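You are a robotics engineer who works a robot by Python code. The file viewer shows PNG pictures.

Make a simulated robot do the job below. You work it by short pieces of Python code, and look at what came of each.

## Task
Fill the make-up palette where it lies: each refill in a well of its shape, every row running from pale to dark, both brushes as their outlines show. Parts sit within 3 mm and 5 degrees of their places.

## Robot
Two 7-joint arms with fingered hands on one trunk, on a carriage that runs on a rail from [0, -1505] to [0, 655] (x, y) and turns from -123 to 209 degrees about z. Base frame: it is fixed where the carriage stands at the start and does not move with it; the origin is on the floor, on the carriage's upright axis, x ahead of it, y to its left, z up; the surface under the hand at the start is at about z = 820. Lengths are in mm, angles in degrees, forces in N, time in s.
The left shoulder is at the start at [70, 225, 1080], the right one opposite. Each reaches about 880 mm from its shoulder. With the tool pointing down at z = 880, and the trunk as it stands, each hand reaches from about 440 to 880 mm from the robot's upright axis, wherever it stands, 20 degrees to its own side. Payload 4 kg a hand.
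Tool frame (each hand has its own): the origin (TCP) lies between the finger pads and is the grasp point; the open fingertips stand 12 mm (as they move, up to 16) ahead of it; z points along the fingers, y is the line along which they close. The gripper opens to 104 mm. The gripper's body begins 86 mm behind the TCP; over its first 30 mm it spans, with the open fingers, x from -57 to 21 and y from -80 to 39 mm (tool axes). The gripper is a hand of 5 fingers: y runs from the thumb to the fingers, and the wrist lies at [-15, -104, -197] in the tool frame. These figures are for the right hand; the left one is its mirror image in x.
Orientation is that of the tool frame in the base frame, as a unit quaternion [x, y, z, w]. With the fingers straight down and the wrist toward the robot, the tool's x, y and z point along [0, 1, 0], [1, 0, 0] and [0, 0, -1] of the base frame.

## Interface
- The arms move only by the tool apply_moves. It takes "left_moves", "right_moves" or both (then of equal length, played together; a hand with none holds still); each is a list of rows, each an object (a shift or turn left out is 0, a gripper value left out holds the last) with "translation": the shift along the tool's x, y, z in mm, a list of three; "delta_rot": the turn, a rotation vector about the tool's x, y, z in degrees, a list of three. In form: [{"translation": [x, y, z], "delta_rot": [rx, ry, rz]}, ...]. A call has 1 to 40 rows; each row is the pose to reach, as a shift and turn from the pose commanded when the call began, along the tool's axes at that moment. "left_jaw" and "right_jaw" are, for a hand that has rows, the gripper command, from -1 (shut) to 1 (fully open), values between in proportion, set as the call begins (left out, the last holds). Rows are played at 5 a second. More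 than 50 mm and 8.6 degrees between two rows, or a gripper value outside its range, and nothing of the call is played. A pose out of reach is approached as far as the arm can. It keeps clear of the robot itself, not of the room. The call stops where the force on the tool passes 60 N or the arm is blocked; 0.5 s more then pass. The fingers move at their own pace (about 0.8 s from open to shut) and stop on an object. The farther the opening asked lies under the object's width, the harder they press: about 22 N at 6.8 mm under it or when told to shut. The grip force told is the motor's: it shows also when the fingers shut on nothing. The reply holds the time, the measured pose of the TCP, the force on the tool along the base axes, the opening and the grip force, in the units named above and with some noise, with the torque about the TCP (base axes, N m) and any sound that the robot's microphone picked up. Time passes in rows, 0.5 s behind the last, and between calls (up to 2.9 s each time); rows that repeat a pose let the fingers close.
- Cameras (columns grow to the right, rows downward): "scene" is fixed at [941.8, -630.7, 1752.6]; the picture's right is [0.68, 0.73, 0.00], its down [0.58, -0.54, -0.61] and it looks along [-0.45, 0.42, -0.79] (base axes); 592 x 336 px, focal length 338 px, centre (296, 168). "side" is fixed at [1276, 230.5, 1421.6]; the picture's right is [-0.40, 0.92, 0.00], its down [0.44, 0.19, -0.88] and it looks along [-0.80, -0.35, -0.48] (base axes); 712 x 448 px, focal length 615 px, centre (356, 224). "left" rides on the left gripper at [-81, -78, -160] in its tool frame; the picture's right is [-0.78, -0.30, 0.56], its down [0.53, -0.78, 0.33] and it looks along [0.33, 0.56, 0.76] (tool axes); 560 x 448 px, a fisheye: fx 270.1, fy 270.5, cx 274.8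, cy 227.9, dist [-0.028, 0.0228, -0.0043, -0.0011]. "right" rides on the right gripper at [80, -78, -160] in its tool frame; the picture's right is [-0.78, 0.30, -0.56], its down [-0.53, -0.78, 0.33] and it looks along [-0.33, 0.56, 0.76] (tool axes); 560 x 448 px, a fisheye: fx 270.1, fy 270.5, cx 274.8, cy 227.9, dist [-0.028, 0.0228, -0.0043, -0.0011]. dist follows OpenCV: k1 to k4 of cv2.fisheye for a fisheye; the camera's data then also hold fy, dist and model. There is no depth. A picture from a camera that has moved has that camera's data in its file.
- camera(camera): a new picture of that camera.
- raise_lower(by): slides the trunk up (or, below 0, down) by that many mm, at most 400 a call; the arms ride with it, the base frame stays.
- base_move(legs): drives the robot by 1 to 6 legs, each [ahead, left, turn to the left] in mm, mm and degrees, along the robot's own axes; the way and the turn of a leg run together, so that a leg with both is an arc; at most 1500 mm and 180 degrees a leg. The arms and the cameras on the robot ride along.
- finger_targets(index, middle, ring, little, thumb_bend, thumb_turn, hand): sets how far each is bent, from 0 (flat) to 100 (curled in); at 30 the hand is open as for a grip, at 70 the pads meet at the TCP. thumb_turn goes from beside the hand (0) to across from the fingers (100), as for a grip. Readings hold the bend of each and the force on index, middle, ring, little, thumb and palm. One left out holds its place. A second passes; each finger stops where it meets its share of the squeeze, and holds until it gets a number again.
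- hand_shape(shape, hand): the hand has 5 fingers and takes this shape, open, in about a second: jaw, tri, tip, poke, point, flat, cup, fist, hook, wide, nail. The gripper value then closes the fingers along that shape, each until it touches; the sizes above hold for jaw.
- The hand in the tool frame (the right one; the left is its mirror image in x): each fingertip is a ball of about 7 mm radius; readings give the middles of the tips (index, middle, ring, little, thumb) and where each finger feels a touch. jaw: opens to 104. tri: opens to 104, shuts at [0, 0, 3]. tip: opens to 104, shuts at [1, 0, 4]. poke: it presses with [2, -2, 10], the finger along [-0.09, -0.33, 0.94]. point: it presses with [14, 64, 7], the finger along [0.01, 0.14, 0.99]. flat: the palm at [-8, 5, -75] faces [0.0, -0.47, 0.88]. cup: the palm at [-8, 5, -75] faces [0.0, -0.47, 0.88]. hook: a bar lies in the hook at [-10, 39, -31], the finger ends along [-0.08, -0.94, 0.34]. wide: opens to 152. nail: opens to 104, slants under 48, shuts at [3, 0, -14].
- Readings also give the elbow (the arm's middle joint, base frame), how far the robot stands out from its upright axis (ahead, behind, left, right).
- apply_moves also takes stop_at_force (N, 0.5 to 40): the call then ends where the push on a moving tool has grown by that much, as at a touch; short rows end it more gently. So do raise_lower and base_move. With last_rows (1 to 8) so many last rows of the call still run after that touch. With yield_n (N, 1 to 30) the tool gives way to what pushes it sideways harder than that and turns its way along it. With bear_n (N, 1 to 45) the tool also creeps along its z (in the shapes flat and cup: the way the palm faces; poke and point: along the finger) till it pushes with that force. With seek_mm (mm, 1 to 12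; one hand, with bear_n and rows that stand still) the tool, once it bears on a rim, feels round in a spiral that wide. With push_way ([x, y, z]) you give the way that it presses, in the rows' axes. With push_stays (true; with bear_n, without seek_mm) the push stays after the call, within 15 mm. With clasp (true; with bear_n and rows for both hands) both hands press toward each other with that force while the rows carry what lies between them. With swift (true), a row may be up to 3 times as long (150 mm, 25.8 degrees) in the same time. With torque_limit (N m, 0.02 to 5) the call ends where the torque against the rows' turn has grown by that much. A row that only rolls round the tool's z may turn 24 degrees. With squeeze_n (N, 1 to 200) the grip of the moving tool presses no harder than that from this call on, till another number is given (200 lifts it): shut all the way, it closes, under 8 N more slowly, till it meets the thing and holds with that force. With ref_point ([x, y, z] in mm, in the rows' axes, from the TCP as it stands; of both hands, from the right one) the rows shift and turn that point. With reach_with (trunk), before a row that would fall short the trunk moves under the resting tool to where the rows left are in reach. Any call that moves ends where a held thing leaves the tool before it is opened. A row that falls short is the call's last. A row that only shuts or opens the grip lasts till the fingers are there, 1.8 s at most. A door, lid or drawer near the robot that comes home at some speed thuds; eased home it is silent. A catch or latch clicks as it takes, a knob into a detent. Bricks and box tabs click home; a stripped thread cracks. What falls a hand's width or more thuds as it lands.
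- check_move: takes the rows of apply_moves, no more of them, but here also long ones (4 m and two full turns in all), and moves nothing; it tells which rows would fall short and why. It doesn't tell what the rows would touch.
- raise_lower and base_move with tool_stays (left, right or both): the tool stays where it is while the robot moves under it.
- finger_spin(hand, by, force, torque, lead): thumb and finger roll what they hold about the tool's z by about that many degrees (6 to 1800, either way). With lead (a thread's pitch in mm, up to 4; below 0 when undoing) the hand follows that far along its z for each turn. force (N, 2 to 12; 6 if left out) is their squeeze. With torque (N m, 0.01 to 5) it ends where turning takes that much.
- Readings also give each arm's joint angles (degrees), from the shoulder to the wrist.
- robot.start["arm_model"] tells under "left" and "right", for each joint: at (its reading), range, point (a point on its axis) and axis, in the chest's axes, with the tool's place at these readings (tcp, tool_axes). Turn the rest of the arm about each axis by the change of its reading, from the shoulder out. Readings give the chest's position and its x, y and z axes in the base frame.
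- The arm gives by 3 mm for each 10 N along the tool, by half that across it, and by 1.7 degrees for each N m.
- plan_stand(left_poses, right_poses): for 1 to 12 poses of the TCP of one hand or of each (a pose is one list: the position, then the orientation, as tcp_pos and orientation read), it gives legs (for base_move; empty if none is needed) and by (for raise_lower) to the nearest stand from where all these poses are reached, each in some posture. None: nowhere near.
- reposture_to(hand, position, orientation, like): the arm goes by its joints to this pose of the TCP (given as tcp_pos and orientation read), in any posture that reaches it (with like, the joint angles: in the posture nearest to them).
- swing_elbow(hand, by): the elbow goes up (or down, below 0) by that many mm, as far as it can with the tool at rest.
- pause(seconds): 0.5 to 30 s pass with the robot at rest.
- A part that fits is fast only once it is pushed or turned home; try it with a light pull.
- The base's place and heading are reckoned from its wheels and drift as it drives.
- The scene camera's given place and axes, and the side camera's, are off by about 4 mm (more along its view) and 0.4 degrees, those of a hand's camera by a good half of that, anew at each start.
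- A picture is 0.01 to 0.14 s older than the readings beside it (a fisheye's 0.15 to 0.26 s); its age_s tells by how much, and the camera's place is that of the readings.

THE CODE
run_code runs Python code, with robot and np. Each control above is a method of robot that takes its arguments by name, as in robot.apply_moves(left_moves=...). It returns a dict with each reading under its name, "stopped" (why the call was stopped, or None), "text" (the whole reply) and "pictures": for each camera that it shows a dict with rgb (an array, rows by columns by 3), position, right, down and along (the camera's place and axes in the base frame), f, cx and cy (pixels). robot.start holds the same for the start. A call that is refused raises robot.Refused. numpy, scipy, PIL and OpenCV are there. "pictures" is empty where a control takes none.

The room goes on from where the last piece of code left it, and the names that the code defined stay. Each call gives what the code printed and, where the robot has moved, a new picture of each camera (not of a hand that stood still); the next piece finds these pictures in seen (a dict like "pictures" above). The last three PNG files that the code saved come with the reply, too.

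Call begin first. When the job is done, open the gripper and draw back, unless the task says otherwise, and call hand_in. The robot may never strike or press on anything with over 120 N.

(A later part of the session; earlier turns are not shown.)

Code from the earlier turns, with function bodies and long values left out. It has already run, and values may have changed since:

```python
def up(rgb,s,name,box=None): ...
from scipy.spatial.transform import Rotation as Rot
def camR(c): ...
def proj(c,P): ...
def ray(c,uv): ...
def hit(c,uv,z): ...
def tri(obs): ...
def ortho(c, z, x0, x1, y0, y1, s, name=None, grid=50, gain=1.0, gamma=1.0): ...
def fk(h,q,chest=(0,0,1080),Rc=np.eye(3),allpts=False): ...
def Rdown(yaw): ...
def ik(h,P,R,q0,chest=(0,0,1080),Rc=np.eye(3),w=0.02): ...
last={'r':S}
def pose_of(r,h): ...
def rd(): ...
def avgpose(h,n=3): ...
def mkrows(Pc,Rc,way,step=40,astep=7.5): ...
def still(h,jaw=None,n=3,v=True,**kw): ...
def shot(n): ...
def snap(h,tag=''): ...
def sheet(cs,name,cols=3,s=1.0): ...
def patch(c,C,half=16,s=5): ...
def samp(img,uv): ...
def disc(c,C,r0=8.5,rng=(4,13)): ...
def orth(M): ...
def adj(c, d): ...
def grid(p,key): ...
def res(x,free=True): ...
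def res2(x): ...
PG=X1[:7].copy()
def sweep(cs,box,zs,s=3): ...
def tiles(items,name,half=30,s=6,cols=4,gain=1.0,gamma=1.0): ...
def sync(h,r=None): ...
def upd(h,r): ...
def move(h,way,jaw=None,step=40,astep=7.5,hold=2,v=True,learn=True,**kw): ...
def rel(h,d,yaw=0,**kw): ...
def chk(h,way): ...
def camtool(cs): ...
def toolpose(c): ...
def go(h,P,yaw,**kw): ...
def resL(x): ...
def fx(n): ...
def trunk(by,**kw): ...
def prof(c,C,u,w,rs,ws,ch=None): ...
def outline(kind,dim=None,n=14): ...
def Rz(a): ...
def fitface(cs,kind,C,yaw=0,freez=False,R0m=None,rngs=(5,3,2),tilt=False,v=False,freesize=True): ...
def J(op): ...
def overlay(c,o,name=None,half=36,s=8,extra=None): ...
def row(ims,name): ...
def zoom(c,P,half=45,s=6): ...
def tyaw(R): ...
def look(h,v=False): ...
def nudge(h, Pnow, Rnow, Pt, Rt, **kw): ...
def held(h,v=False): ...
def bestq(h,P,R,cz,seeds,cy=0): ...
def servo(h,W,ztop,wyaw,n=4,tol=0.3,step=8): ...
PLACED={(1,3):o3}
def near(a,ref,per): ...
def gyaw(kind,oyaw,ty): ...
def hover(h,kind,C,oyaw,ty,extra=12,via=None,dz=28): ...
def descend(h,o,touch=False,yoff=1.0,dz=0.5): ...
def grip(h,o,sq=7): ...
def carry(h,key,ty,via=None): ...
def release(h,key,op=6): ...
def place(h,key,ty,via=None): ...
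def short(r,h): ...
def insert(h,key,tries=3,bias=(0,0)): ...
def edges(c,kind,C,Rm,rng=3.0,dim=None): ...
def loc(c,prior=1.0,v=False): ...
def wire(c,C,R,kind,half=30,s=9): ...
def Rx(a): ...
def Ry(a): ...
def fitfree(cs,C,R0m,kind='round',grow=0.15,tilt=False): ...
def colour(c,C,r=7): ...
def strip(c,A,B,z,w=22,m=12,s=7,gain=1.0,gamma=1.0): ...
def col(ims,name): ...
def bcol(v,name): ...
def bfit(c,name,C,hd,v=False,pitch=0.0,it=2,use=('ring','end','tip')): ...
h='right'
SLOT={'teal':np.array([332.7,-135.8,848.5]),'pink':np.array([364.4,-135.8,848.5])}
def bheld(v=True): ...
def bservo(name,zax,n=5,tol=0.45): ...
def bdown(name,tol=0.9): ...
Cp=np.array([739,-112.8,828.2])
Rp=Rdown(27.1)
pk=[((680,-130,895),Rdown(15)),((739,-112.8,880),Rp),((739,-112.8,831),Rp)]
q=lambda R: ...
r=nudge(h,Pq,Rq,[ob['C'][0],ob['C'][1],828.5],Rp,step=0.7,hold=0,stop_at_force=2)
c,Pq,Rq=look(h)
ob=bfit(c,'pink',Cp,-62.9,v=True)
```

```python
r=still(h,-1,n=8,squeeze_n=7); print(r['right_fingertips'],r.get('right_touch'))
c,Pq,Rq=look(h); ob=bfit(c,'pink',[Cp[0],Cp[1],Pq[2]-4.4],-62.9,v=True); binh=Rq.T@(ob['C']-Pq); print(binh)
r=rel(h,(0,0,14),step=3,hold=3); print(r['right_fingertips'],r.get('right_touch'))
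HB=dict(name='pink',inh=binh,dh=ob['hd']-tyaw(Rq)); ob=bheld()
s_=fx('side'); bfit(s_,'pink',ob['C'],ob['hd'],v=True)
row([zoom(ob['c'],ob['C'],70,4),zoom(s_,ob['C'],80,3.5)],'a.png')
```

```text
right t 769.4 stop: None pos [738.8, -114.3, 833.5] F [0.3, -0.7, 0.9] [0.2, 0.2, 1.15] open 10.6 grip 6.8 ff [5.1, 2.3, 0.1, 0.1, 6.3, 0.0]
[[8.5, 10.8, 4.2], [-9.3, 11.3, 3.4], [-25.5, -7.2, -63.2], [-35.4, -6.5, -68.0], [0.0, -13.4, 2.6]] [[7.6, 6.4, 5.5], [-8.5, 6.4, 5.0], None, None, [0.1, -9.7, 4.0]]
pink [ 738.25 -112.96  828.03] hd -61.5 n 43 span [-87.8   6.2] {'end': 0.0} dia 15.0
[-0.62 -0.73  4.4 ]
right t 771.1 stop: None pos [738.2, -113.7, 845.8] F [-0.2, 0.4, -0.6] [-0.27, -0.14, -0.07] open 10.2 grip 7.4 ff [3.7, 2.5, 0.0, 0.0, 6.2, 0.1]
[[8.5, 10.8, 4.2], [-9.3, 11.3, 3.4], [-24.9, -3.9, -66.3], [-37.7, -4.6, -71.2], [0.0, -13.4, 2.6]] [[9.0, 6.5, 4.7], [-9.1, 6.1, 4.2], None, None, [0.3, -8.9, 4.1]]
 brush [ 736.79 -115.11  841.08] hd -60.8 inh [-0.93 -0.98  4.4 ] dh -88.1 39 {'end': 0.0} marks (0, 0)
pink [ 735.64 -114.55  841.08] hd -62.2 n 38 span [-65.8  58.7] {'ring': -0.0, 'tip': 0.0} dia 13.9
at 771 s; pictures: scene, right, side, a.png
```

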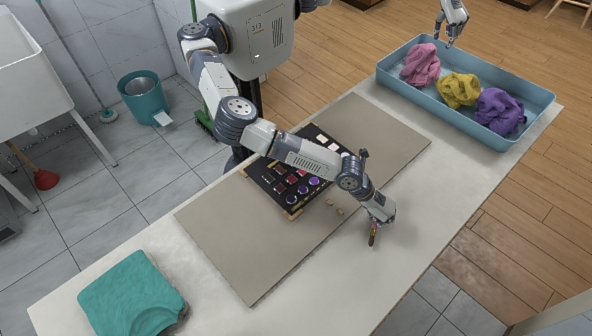

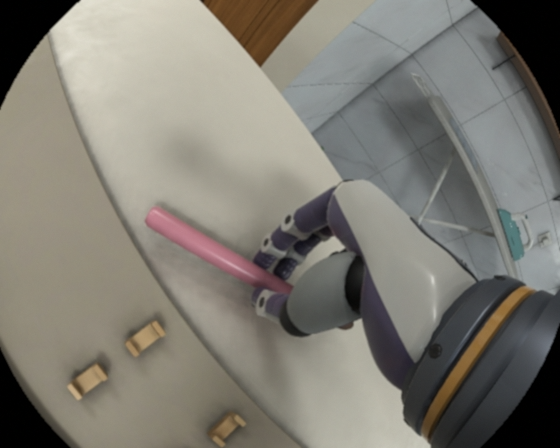

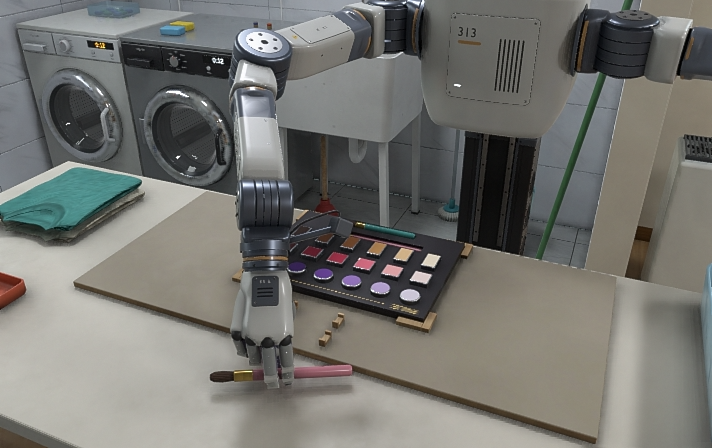

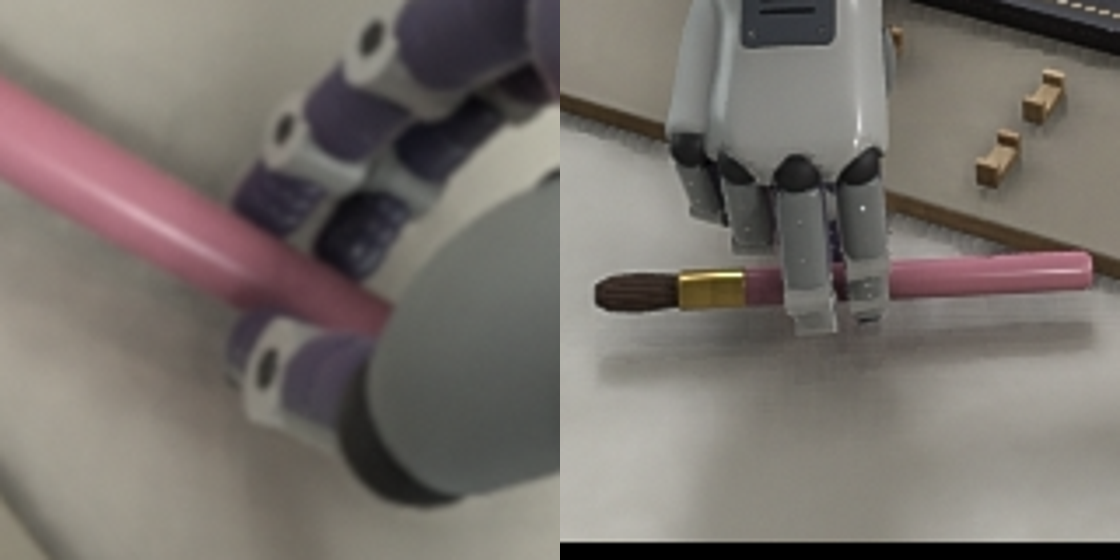

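```python
move(h,[((738,-113,892),Rp)],step=12,hold=0,v=False)
r=move(h,[((650,-125,892),Rdown(10)),((560,-135,892),Rdown(-1.5))],step=15,astep=3,hold=2)
r=trunk(85,tool_stays='both'); print(r['right_joint angles'],r['right_opening'],r['right_finger forces'])
put=[((450,-135,885),Rdown(-1.5)),((365,-135,880),Rdown(-1.5))]
t=chk(h,put+[((365,-135,857),Rdown(-1.5))]); print(t)
if t.startswith('every'):
    r=move(h,put,step=12,hold=3); print(r['right_joint angles'],r['chest position']); ob=bheld()
    s_=fx('side'); bfit(s_,'pink',ob['C'],ob['hd'],v=True)
```

```text
right t 775.6 stop: None pos [561.9, -134.9, 890.4] F [0.3, 0.0, -0.5] [-0.34, 0.32, -0.36] open 9.8 grip 6.8 ff [4.4, 2.2, 0.1, 0.1, 6.7, 0.0]
trunk [0.5, -0.8, 1250.4] None [518.8, 440.3, 1090.0] [561.2, -135.0, 891.7]
[94.4, 33.5, -125.5, 106.6, -141.2, 55.8, -79.2] 10.4 [4.0, 2.6, 0.0, 0.0, 6.9, 0.1]
every row is in reach
right t 781.6 stop: None pos [364.4, -133.2, 880.2] F [-0.8, 0.6, 0.3] [-0.14, 0.22, 0.0] open 10.3 grip 6.6 ff [3.9, 2.7, 0.0, 0.1, 6.6, 0.1]
[85.1, 37.2, -130.5, 138.3, -161.2, 83.6, -58.2] [0.5, 0.5, 1255.1]
 brush [ 364.09 -132.64  876.32] hd -88.5 inh [0.8  0.97 4.38] dh -86.5 7 {'end': 0.0} marks (0, 5)
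bfit: few points 0
at 782 s; pictures: scene, right, side
```

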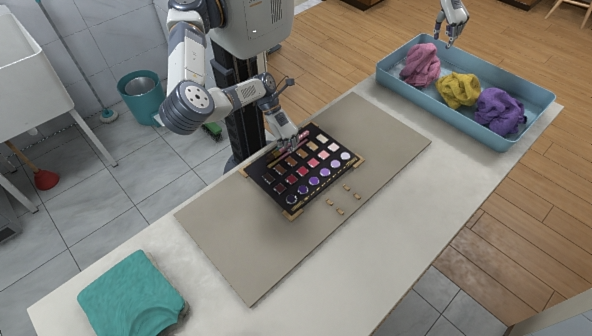

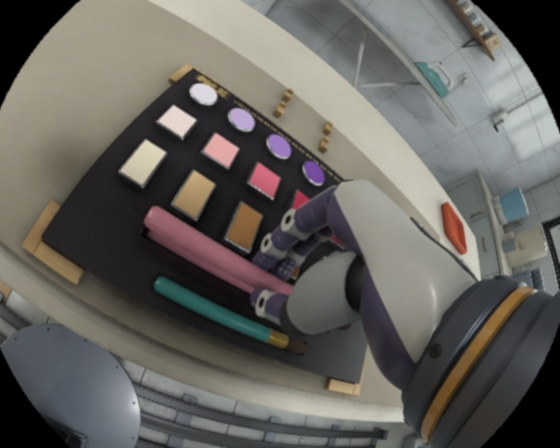

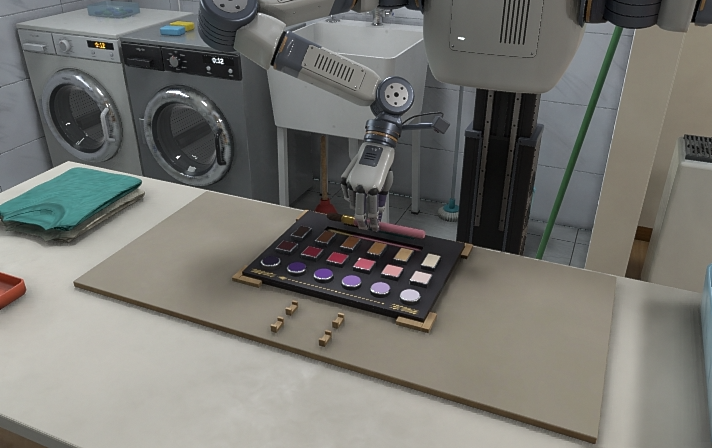

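```python
HB.update(inh=np.array([-0.9,-1.0,4.4]),dh=-88.1)
c,C,hd=bservo('pink',859.0)
A=SLOT['pink'][:2]+[-0.38,95.5]; Bq=SLOT['pink'][:2]+[0.38,-95.5]
s_=fx('side'); print(last['r']['right_joint angles'])
col([strip(c,A,Bq,C[2],s=7,w=19,gain=1.6),strip(c,A,Bq,848.5,s=7,w=19,gain=1.6),strip(s_,A,Bq,C[2],s=7,w=26,gain=1.6),strip(fx('scene'),A,Bq,C[2],s=7,w=22,gain=1.6)],'a.png')
```

```text
err [  2.42  -1.56 -17.35] dhd 0.3 marks (0, 5)
  err [-0.83 -0.34  0.76] dhd -0.1 marks (0, 5)
  err [-0.17  0.55 -0.14] dhd -0.1 marks (0, 6)
  err [-0.56  0.28  0.07] dhd -0.1 marks (0, 4)
  err [ 0.66  0.03 -0.03] dhd -0.0 marks (0, 6)
[85.4, 35.6, -134.0, 136.3, -163.4, 81.6, -55.6]
at 785 s; pictures: scene, right, side, a.png
```

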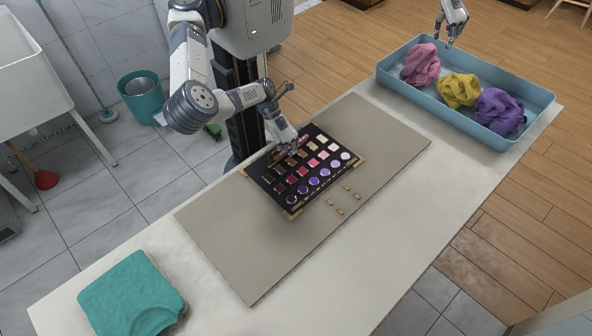

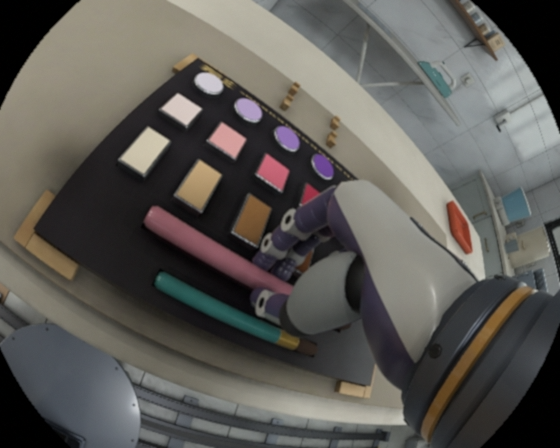

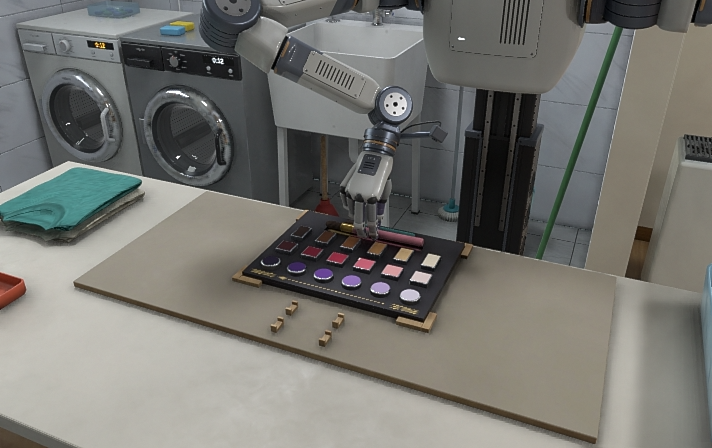

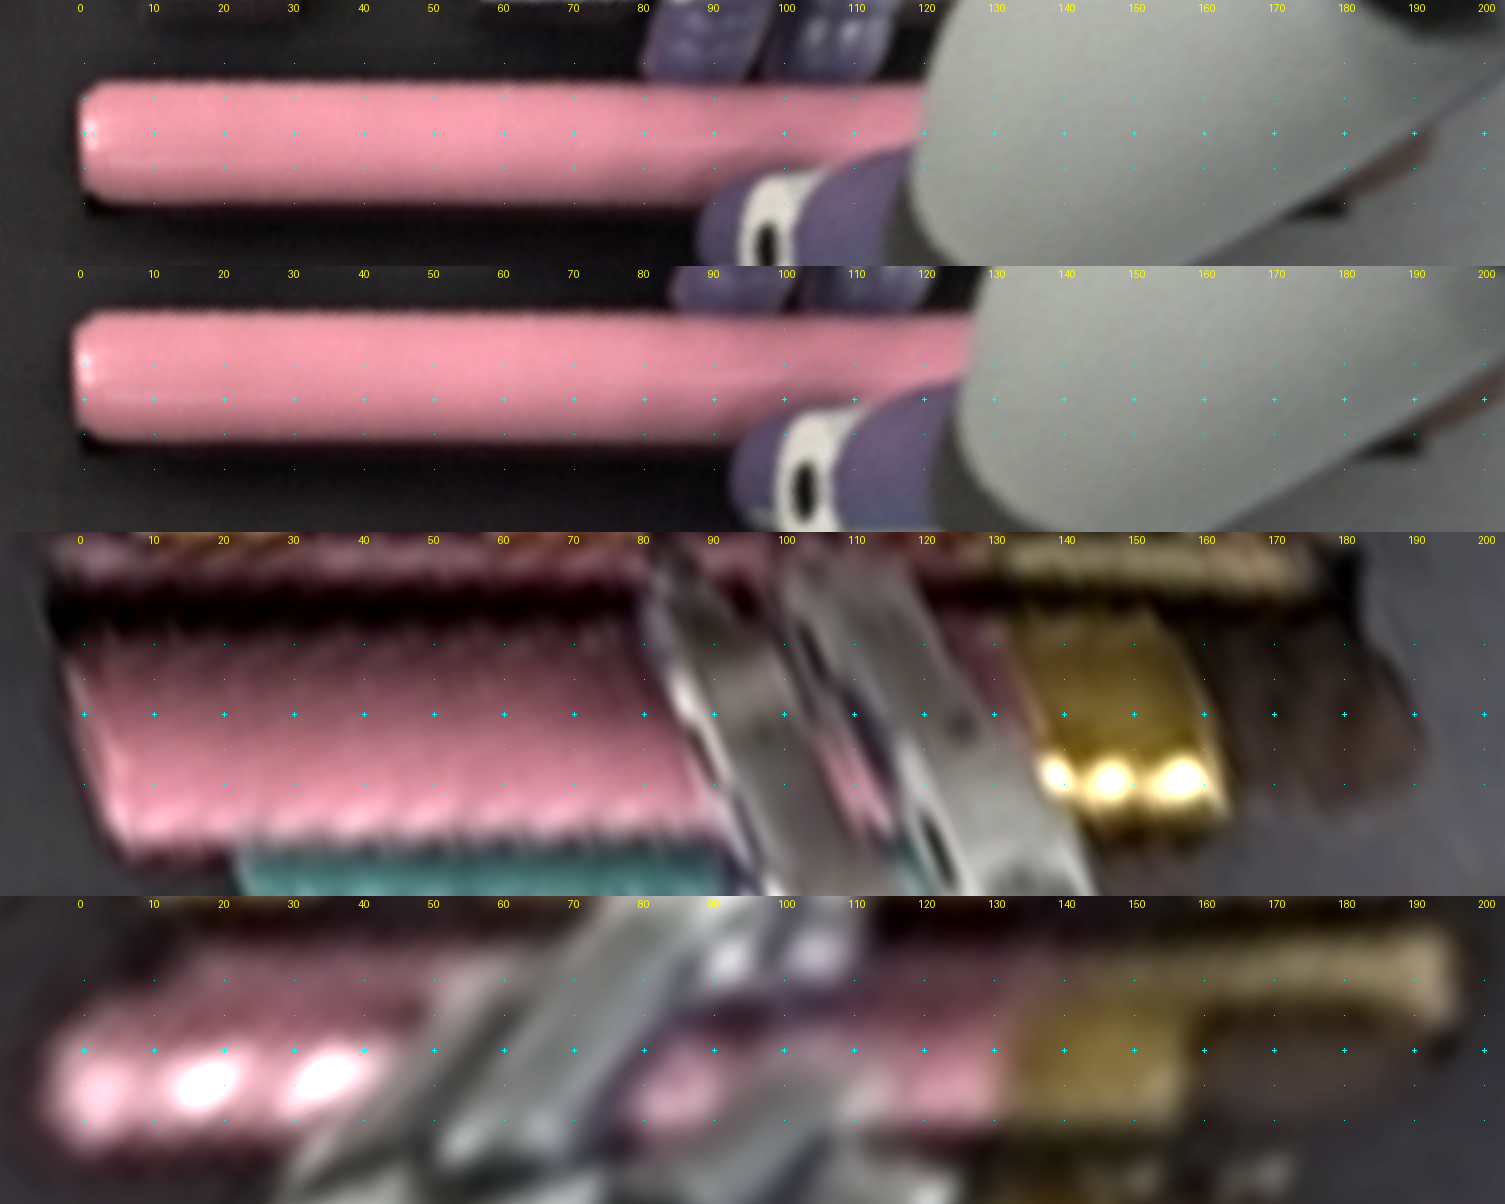

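```python
HB.update(inh=np.array([-0.2,-2.0,4.2]))
c,C,hd=bservo('pink',858.7)
ok=bdown('pink'); print(ok); short(last['r'],h)
c,Pq,Rq=look(h); C=Pq+Rq@HB['inh']; s_=fx('side')
col([strip(c,A,Bq,C[2],s=7,w=26,gain=1.6),strip(s_,A,Bq,C[2],s=7,w=26,gain=1.6)],'a.png')
```

```text
err [ 1.7  -0.71 -0.61] dhd -0.0 marks (0, 6)
  err [-1.   -0.08  0.98] dhd 0.4 marks (0, 4)
  err [ 1.23 -0.34 -1.26] dhd -0.0 marks (0, 6)
  err [0.14 0.03 0.92] dhd -0.0 marks (0, 6)
right t 789.1 stop: stopped in row 7 (right hand): the force on the tool changed by as muc pos [369.2, -136.3, 859.4] F [-0.8, 0.6, 0.0] None open 10.4 grip 7.2 ff [4.2, 3.3, 0.0, 0.1, 7.0, 0.1]
 down [ 367.29 -135.79  859.77] off [ 0.89 -0.12  7.06] dhd -0.1
True
right t 789.1 stop: stopped in row 7 (right hand): the force on the tool changed by as muc pos [369.2, -136.3, 859.4] F [-0.8, 0.6, 0.0] None open 10.4 grip 7.2 ff [4.2, 3.3, 0.0, 0.1, 7.0, 0.1]
at 789 s; pictures: scene, right, side, a.png
```

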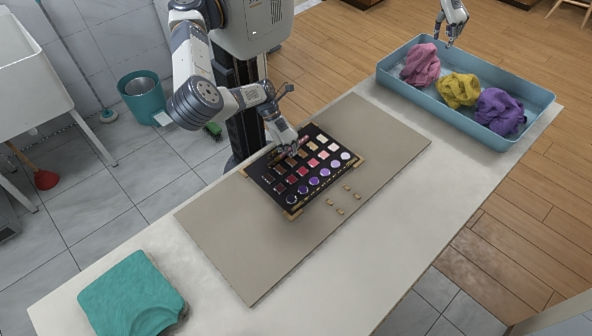

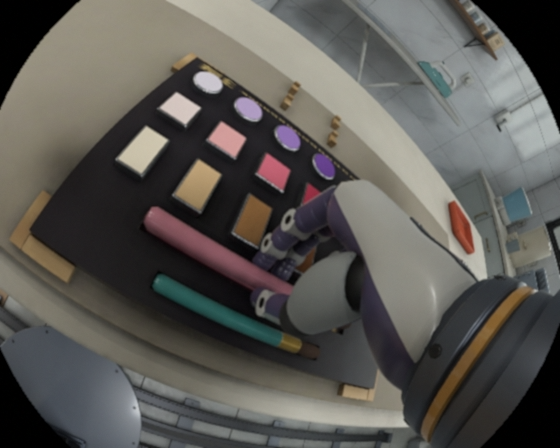

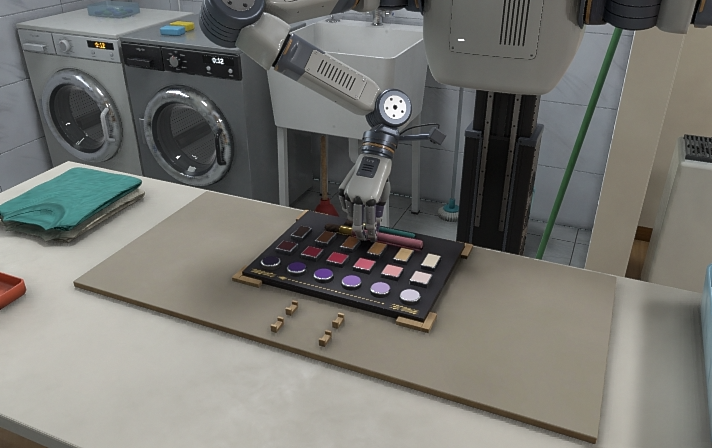

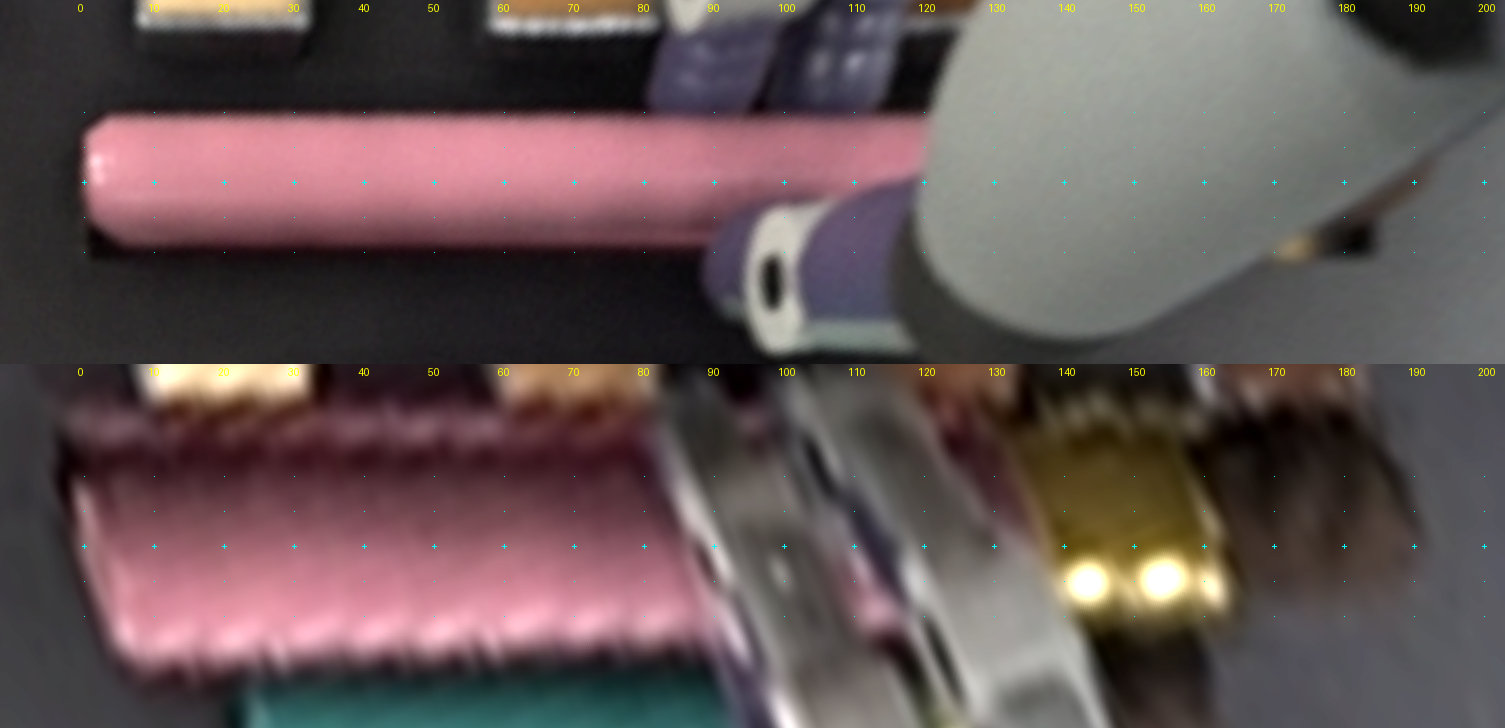

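```python
r=still(h,J(18.5),n=5); c1,Pq,Rq=look(h)
r=rel(h,(0,0,14),step=2,hold=0,learn=False); r=rel(h,(15,0,30),step=12,hold=3,v=False)
PV=[]
for P,yaw in [((420,-230,920),-30),((390,-250,920),-65)]:
    r=go('right',P,yaw,v=False,hold=3)
    if r: c,Pq,Rq=look('right'); PV.append(c); print(c['n'],c['position'])
s_=fx('side')
col([strip(c,A,Bq,850.7,s=7,w=15,gain=1.6) for c in [c1]+PV]+[strip(s_,A,Bq,850.7,s=7,w=26,gain=1.6)],'a.png')
```

```text
right t 791.3 stop: None pos [367.4, -135.6, 857.6] F [-1.0, 1.2, 0.5] [-0.79, 0.58, 0.51] open 17.2 grip 0.0 ff [0.1, 2.3, 0.1, 0.0, 0.2, 0.0]
right t 793.2 stop: None pos [367.5, -135.0, 873.6] F [-0.2, 0.0, 0.4] None open 18.7 grip 0.1 ff [0.0, 0.1, 0.1, 0.0, 0.1, 0.1]
(0, 12) [ 393.14 -122.79 1081.58]
(0, 11) [ 427.63 -146.5  1080.62]
at 798 s; pictures: scene, right, side, a.png
```

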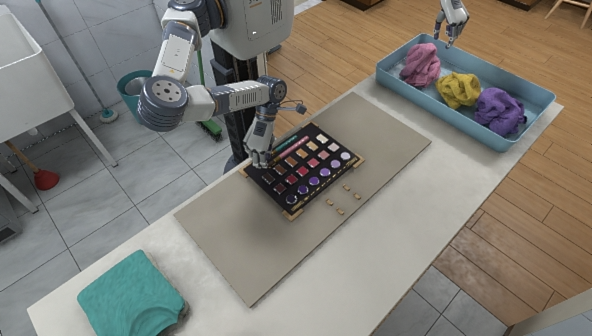

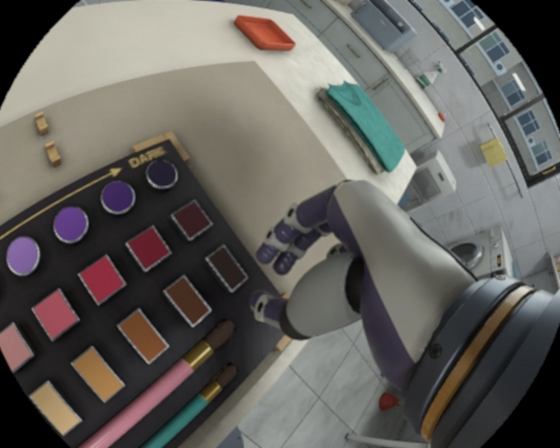

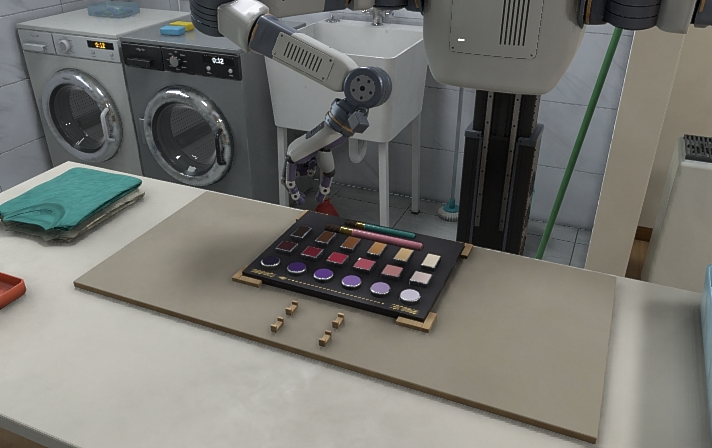

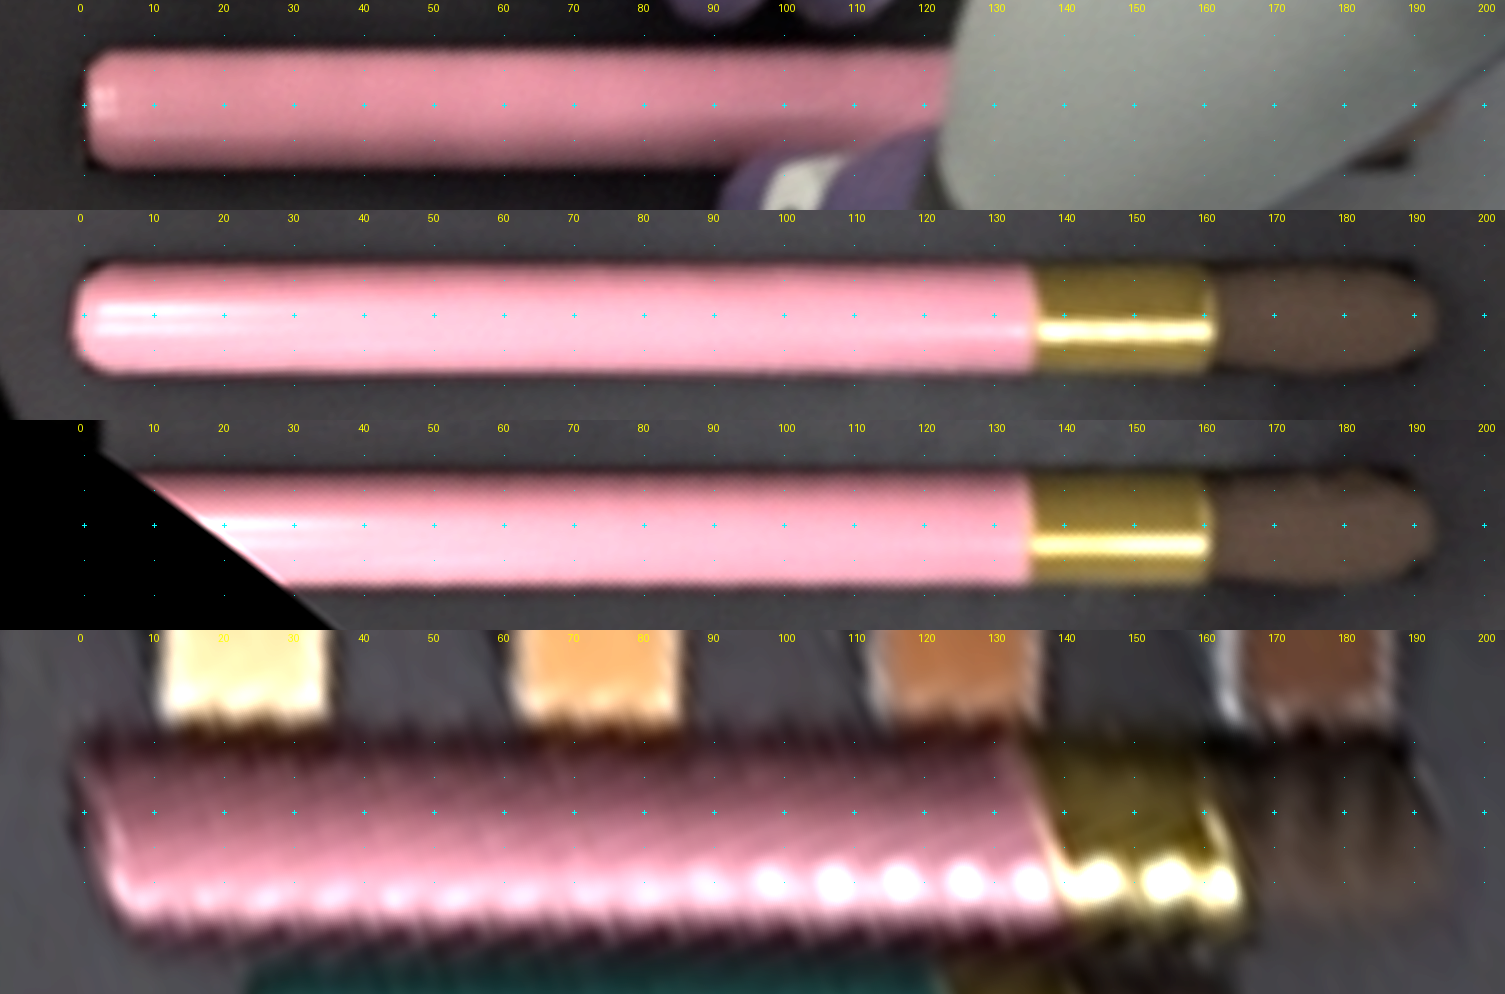

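```python
FV=list(PV)
for P,yaw in [((470,-300,960),-30),((520,-230,960),0),((540,-140,940),0),((560,-330,950),-10)]:
    r=go('right',P,yaw,v=False,hold=3)
    if r: c,Pq,Rq=look('right'); FV.append(c); print(c['n'],c['position'])
r=go('right',(500,-480,1050),-20,hold=3)
s_=fx('side'); sc=fx('scene')
def vis(c,p):
    uv=proj(c,p['C'])
    if c.get('model')=='fisheye' and (not(25<uv[0]<535 and 25<uv[1]<423) or np.hypot(uv[0]-275,uv[1]-228)>270): return False
    try: o=fitface([c],p['kind'],p['C'],p['yaw'],rngs=(3,2))
    except Exception: return False
    return o['n'][0]>=44 and o['rms']<0.75
for key in sorted(PLACED):
    p=PLACED[key]; cs=[c for c in FV+[s_] if vis(c,p)]
    o=fitface(cs,p['kind'],p['C'],PG[3],freez=True,tilt=True,rngs=(3,2)); W=grid(PG,key)
    print(key,len(cs),'side' if cs[-1] is s_ else '    ','off',(o['C']-W)[:2],'top z %.1f'%o['C'][2],'yaw %.1f'%(o['yaw']-PG[3]),'tilt %.1f'%np.degrees(np.arccos(o['R'][2,2])),'grey %.0f'%(colour(s_,o['C'],4)@[.3,.59,.11]))
up(s_['rgb'],6,'a.png',(225,195,485,340))
ortho(FV[3],853,300,565,-305,35,3.6,'b.png',grid=0,gain=1.3)
```

```text
(0, 11) [ 439.24 -191.74 1120.58]
(0, 13) [ 442.4  -149.01 1120.47]
(0, 14) [ 463.48  -60.37 1100.49]
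(0, 5) [ 498.49 -236.84 1110.93]
right t 806.2 stop: None pos [501.9, -481.1, 1050.8] F [-0.5, -0.3, 0.8] [-0.04, -0.26, 0.22] open 18.9 grip 0.0 ff [0.0, 0.1, 0.0, 0.0, 0.0, 0.0]
(0, 0) 3 side off [-0.96 -0.06] top z 856.2 yaw -0.0 tilt 1.5 grey 200
(0, 1) 4 side off [-0.27  0.41] top z 856.8 yaw 0.0 tilt 0.4 grey 165
(0, 2) 5 side off [-0.11  0.22] top z 856.9 yaw -0.0 tilt 1.2 grey 130
(0, 3) 7 side off [-0.03 -0.54] top z 856.9 yaw -0.0 tilt 1.4 grey 93
(0, 4) 7 side off [-0.07 -0.3 ] top z 856.9 yaw 0.0 tilt 0.6 grey 66
(0, 5) 7 side off [ 0.47 -0.33] top z 856.5 yaw 0.0 tilt 0.7 grey 48
(1, 0) 2 side off [-0.11  0.39] top z 857.3 yaw -0.5 tilt 0.9 grey 200
(1, 1) 4 side off [-0.27  0.35] top z 856.7 yaw 0.3 tilt 0.5 grey 175
(1, 2) 6 side off [-0.47 -0.16] top z 856.7 yaw -0.0 tilt 0.7 grey 140
(1, 3) 7 side off [ 0.21 -0.12] top z 856.8 yaw 0.3 tilt 0.6 grey 101
(1, 4) 6      off [-0.28  0.66] top z 856.9 yaw 0.2 tilt 1.0 grey 72
(1, 5) 6 side off [-0.01  0.41] top z 857.0 yaw 1.4 tilt 1.7 grey 53
(2, 0) 2 side off [ 0.02 -0.09] top z 857.0 yaw 0.5 tilt 0.9 grey 199
(2, 1) 3 side off [0.34 0.34] top z 856.7 yaw -0.6 tilt 0.1 grey 176
(2, 2) 5 side off [-0.16  0.69] top z 856.9 yaw 0.3 tilt 1.2 grey 143
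(2, 3) 4      off [ 0.6  -0.13] top z 857.0 yaw 0.0 tilt 1.3 grey 103
(2, 4) 4      off [-0.01  0.  ] top z 856.9 yaw 0.8 tilt 2.1 grey 72
(2, 5) 4 side off [0.09 0.03] top z 856.5 yaw -0.1 tilt 0.6 grey 51
at 806 s; pictures: scene, right, side, a.png, b.png
```

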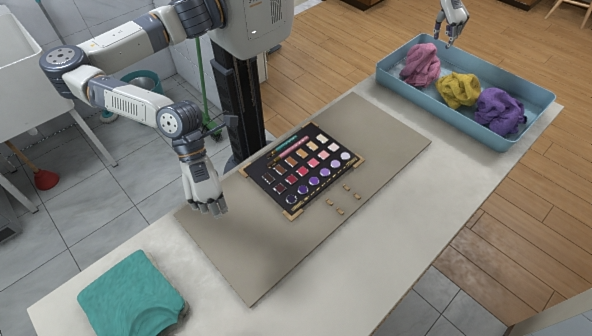

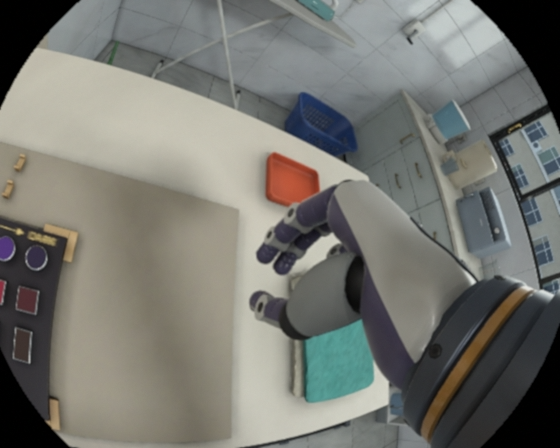

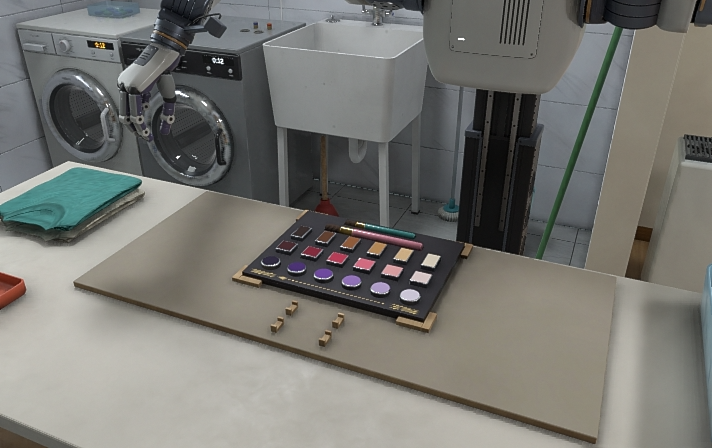

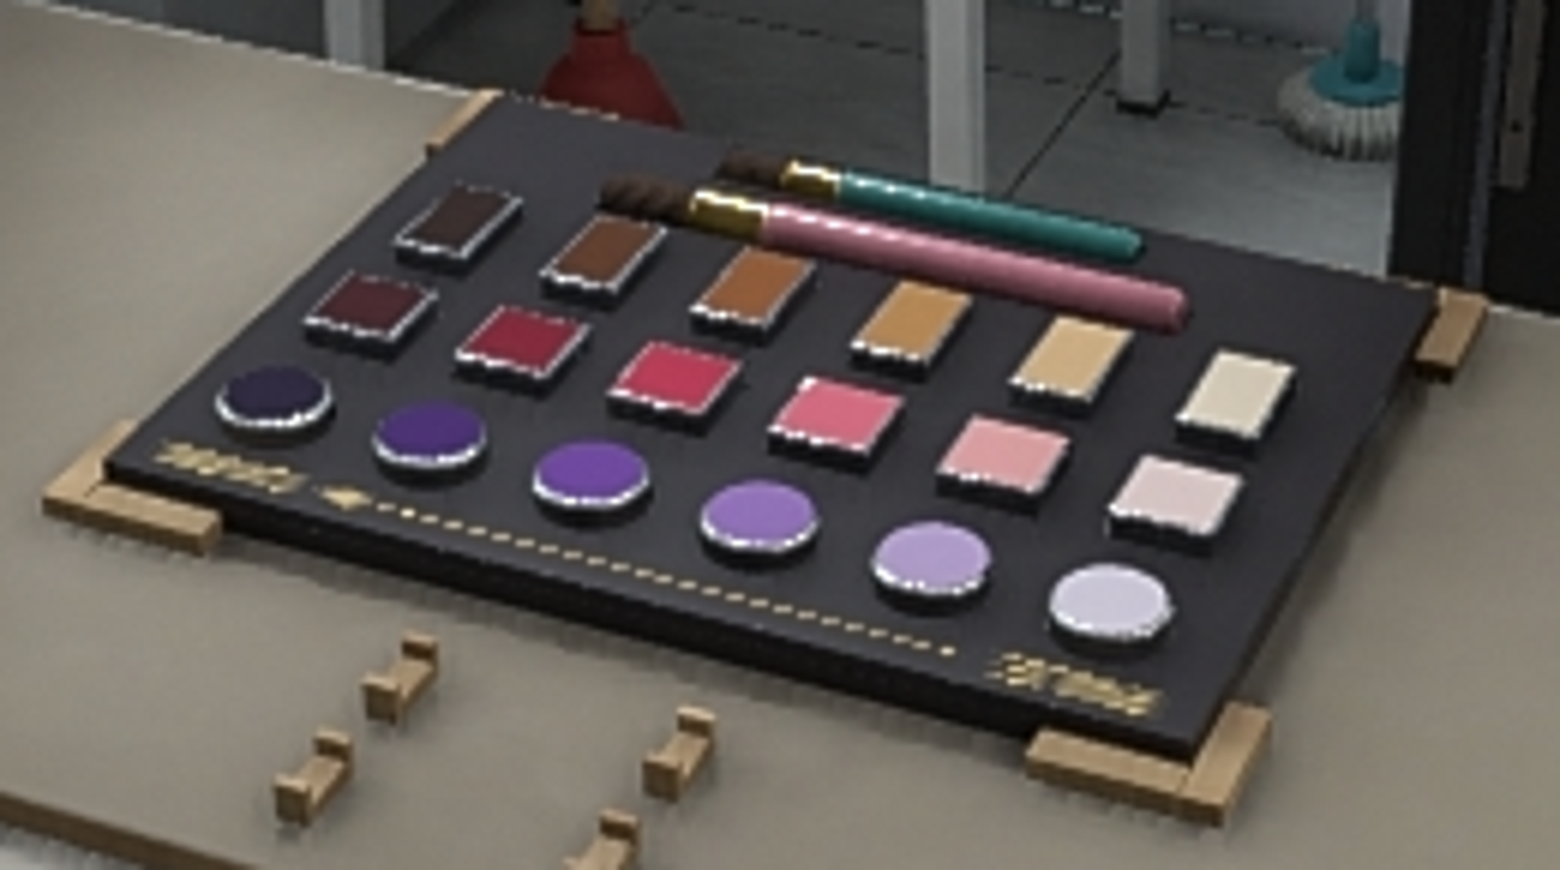

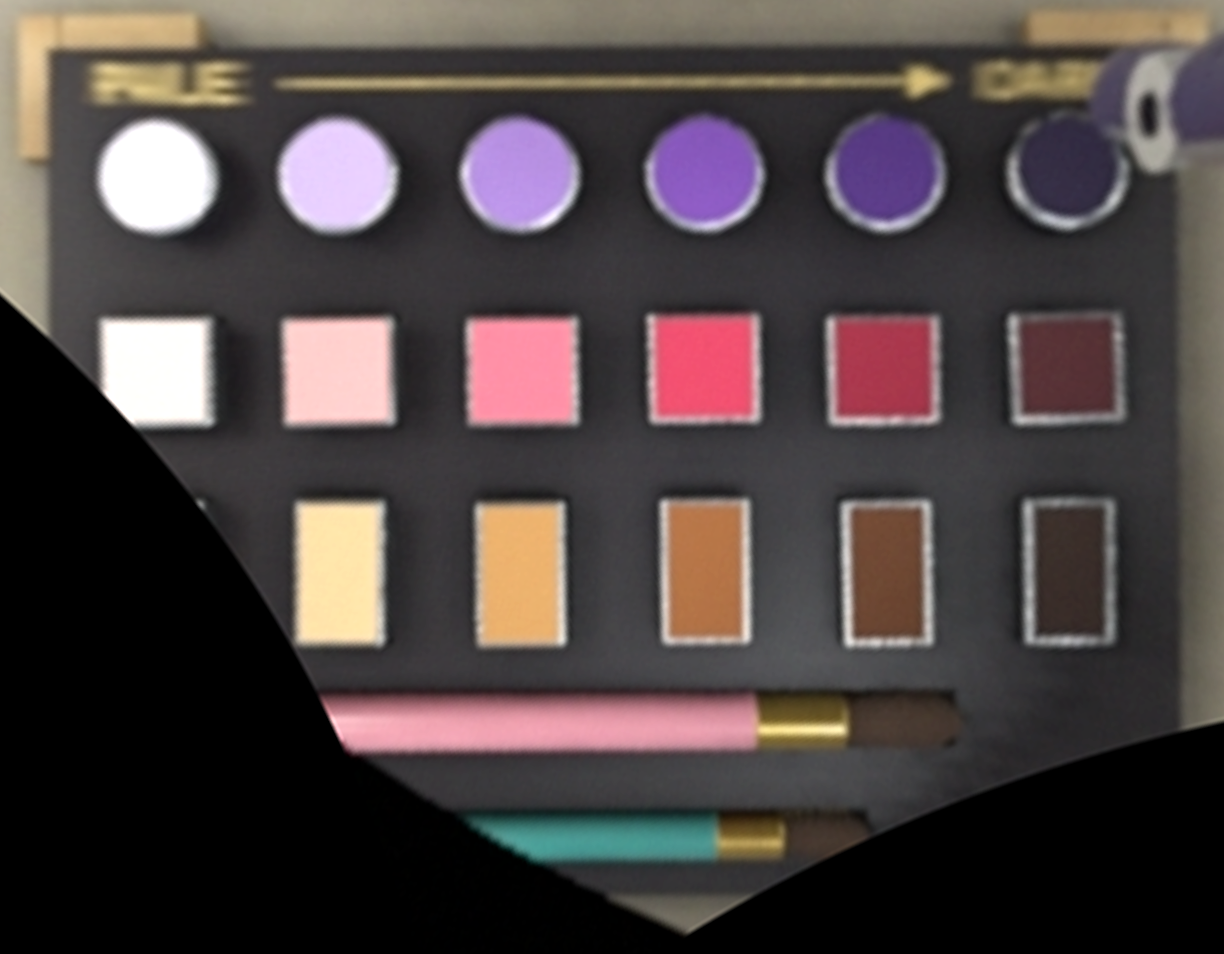

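```python
r = robot.apply_moves(left_moves=[{"translation":[0,0,0]}]*5, right_moves=[{"translation":[0,0,0]}]*5, left_jaw=1, right_jaw=1)
print(r["text"])
from PIL import Image
for cam in ("scene","side"):
    p = robot.camera(camera=cam)["pictures"][cam]
    im = Image.fromarray(np.asarray(p["rgb"]).astype(np.uint8))
    im = im.resize((im.width*2, im.height*2), Image.LANCZOS)
    im.save(f"final_{cam}.png")
```

```text
time_s: 812.1
left_tcp_pos: [517.2, 440.9, 1091.2]
left_orientation: [0.82, 0.573, -0.001, -0.002]
left_ft_force: [0.1, 0.1, 0.9]
left_mean force: [0.0, 0.01, 0.03]
left_torque: [-0.04, 0.0, 0.05]
left_opening: 98.1
left_grasp_force: 0.0
left_shape: tip
left_bend: [30.0, 93.0, 95.0, 96.0, 34.0, 98.0]
left_finger forces: [0.1, 0.0, 0.0, 0.0, 0.0, 0.1]
left_fingertips: [[0.4, 57.4, 1.3], [8.2, -3.6, -47.3], [24.5, -7.3, -55.9], [36.4, -8.9, -62.1], [-0.3, -60.3, 1.1]]
left_joint angles: [74.8, 85.5, -67.8, 102.4, 92.6, -60.3, -3.8]
left_elbow: [114.1, 563.0, 1246.4]
right_tcp_pos: [502.2, -480.8, 1050.6]
right_orientation: [0.82, 0.573, -0.001, 0.001]
right_ft_force: [-0.1, -0.7, -0.3]
right_mean force: [0.05, 0.0, -0.04]
right_torque: [0.0, 0.01, -0.02]
right_opening: 98.3
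right_grasp_force: 0.1
right_shape: tri
right_bend: [30.0, 30.0, 95.0, 96.0, 33.0, 97.0]
right_finger forces: [0.0, 0.0, 0.1, 0.1, 0.0, 0.0]
right_fingertips: [[9.4, 59.0, 3.0], [-7.5, 59.0, 3.7], [-24.9, -7.2, -55.2], [-35.8, -9.1, -61.5], [-0.2, -60.2, 1.8]]
right_joint angles: [113.7, 88.8, -115.3, 112.0, -117.9, 62.6, -129.6]
right_elbow: [97.0, -563.4, 1258.8]
left joints allow a turn about the tool's z of: [160.0, -180.0]
right joints allow a turn about the tool's z of: [320.0, -20.0]
trunk travel left (down, up): [-750.0, 190.0]
robot x, y, heading: [-1.3, -0.9, -0.3]
stands out: [583.0, 228.0, 875.0, 1725.0]
chest position: [0.5, 0.8, 1254.3]
chest axes: [[1.0, 0.0, 0.0], [0.0, 1.0, 0.0], [0.0, 0.0, 1.0]]
at 814 s; pictures: scene, right, left, side, final_scene.png, final_side.png
```

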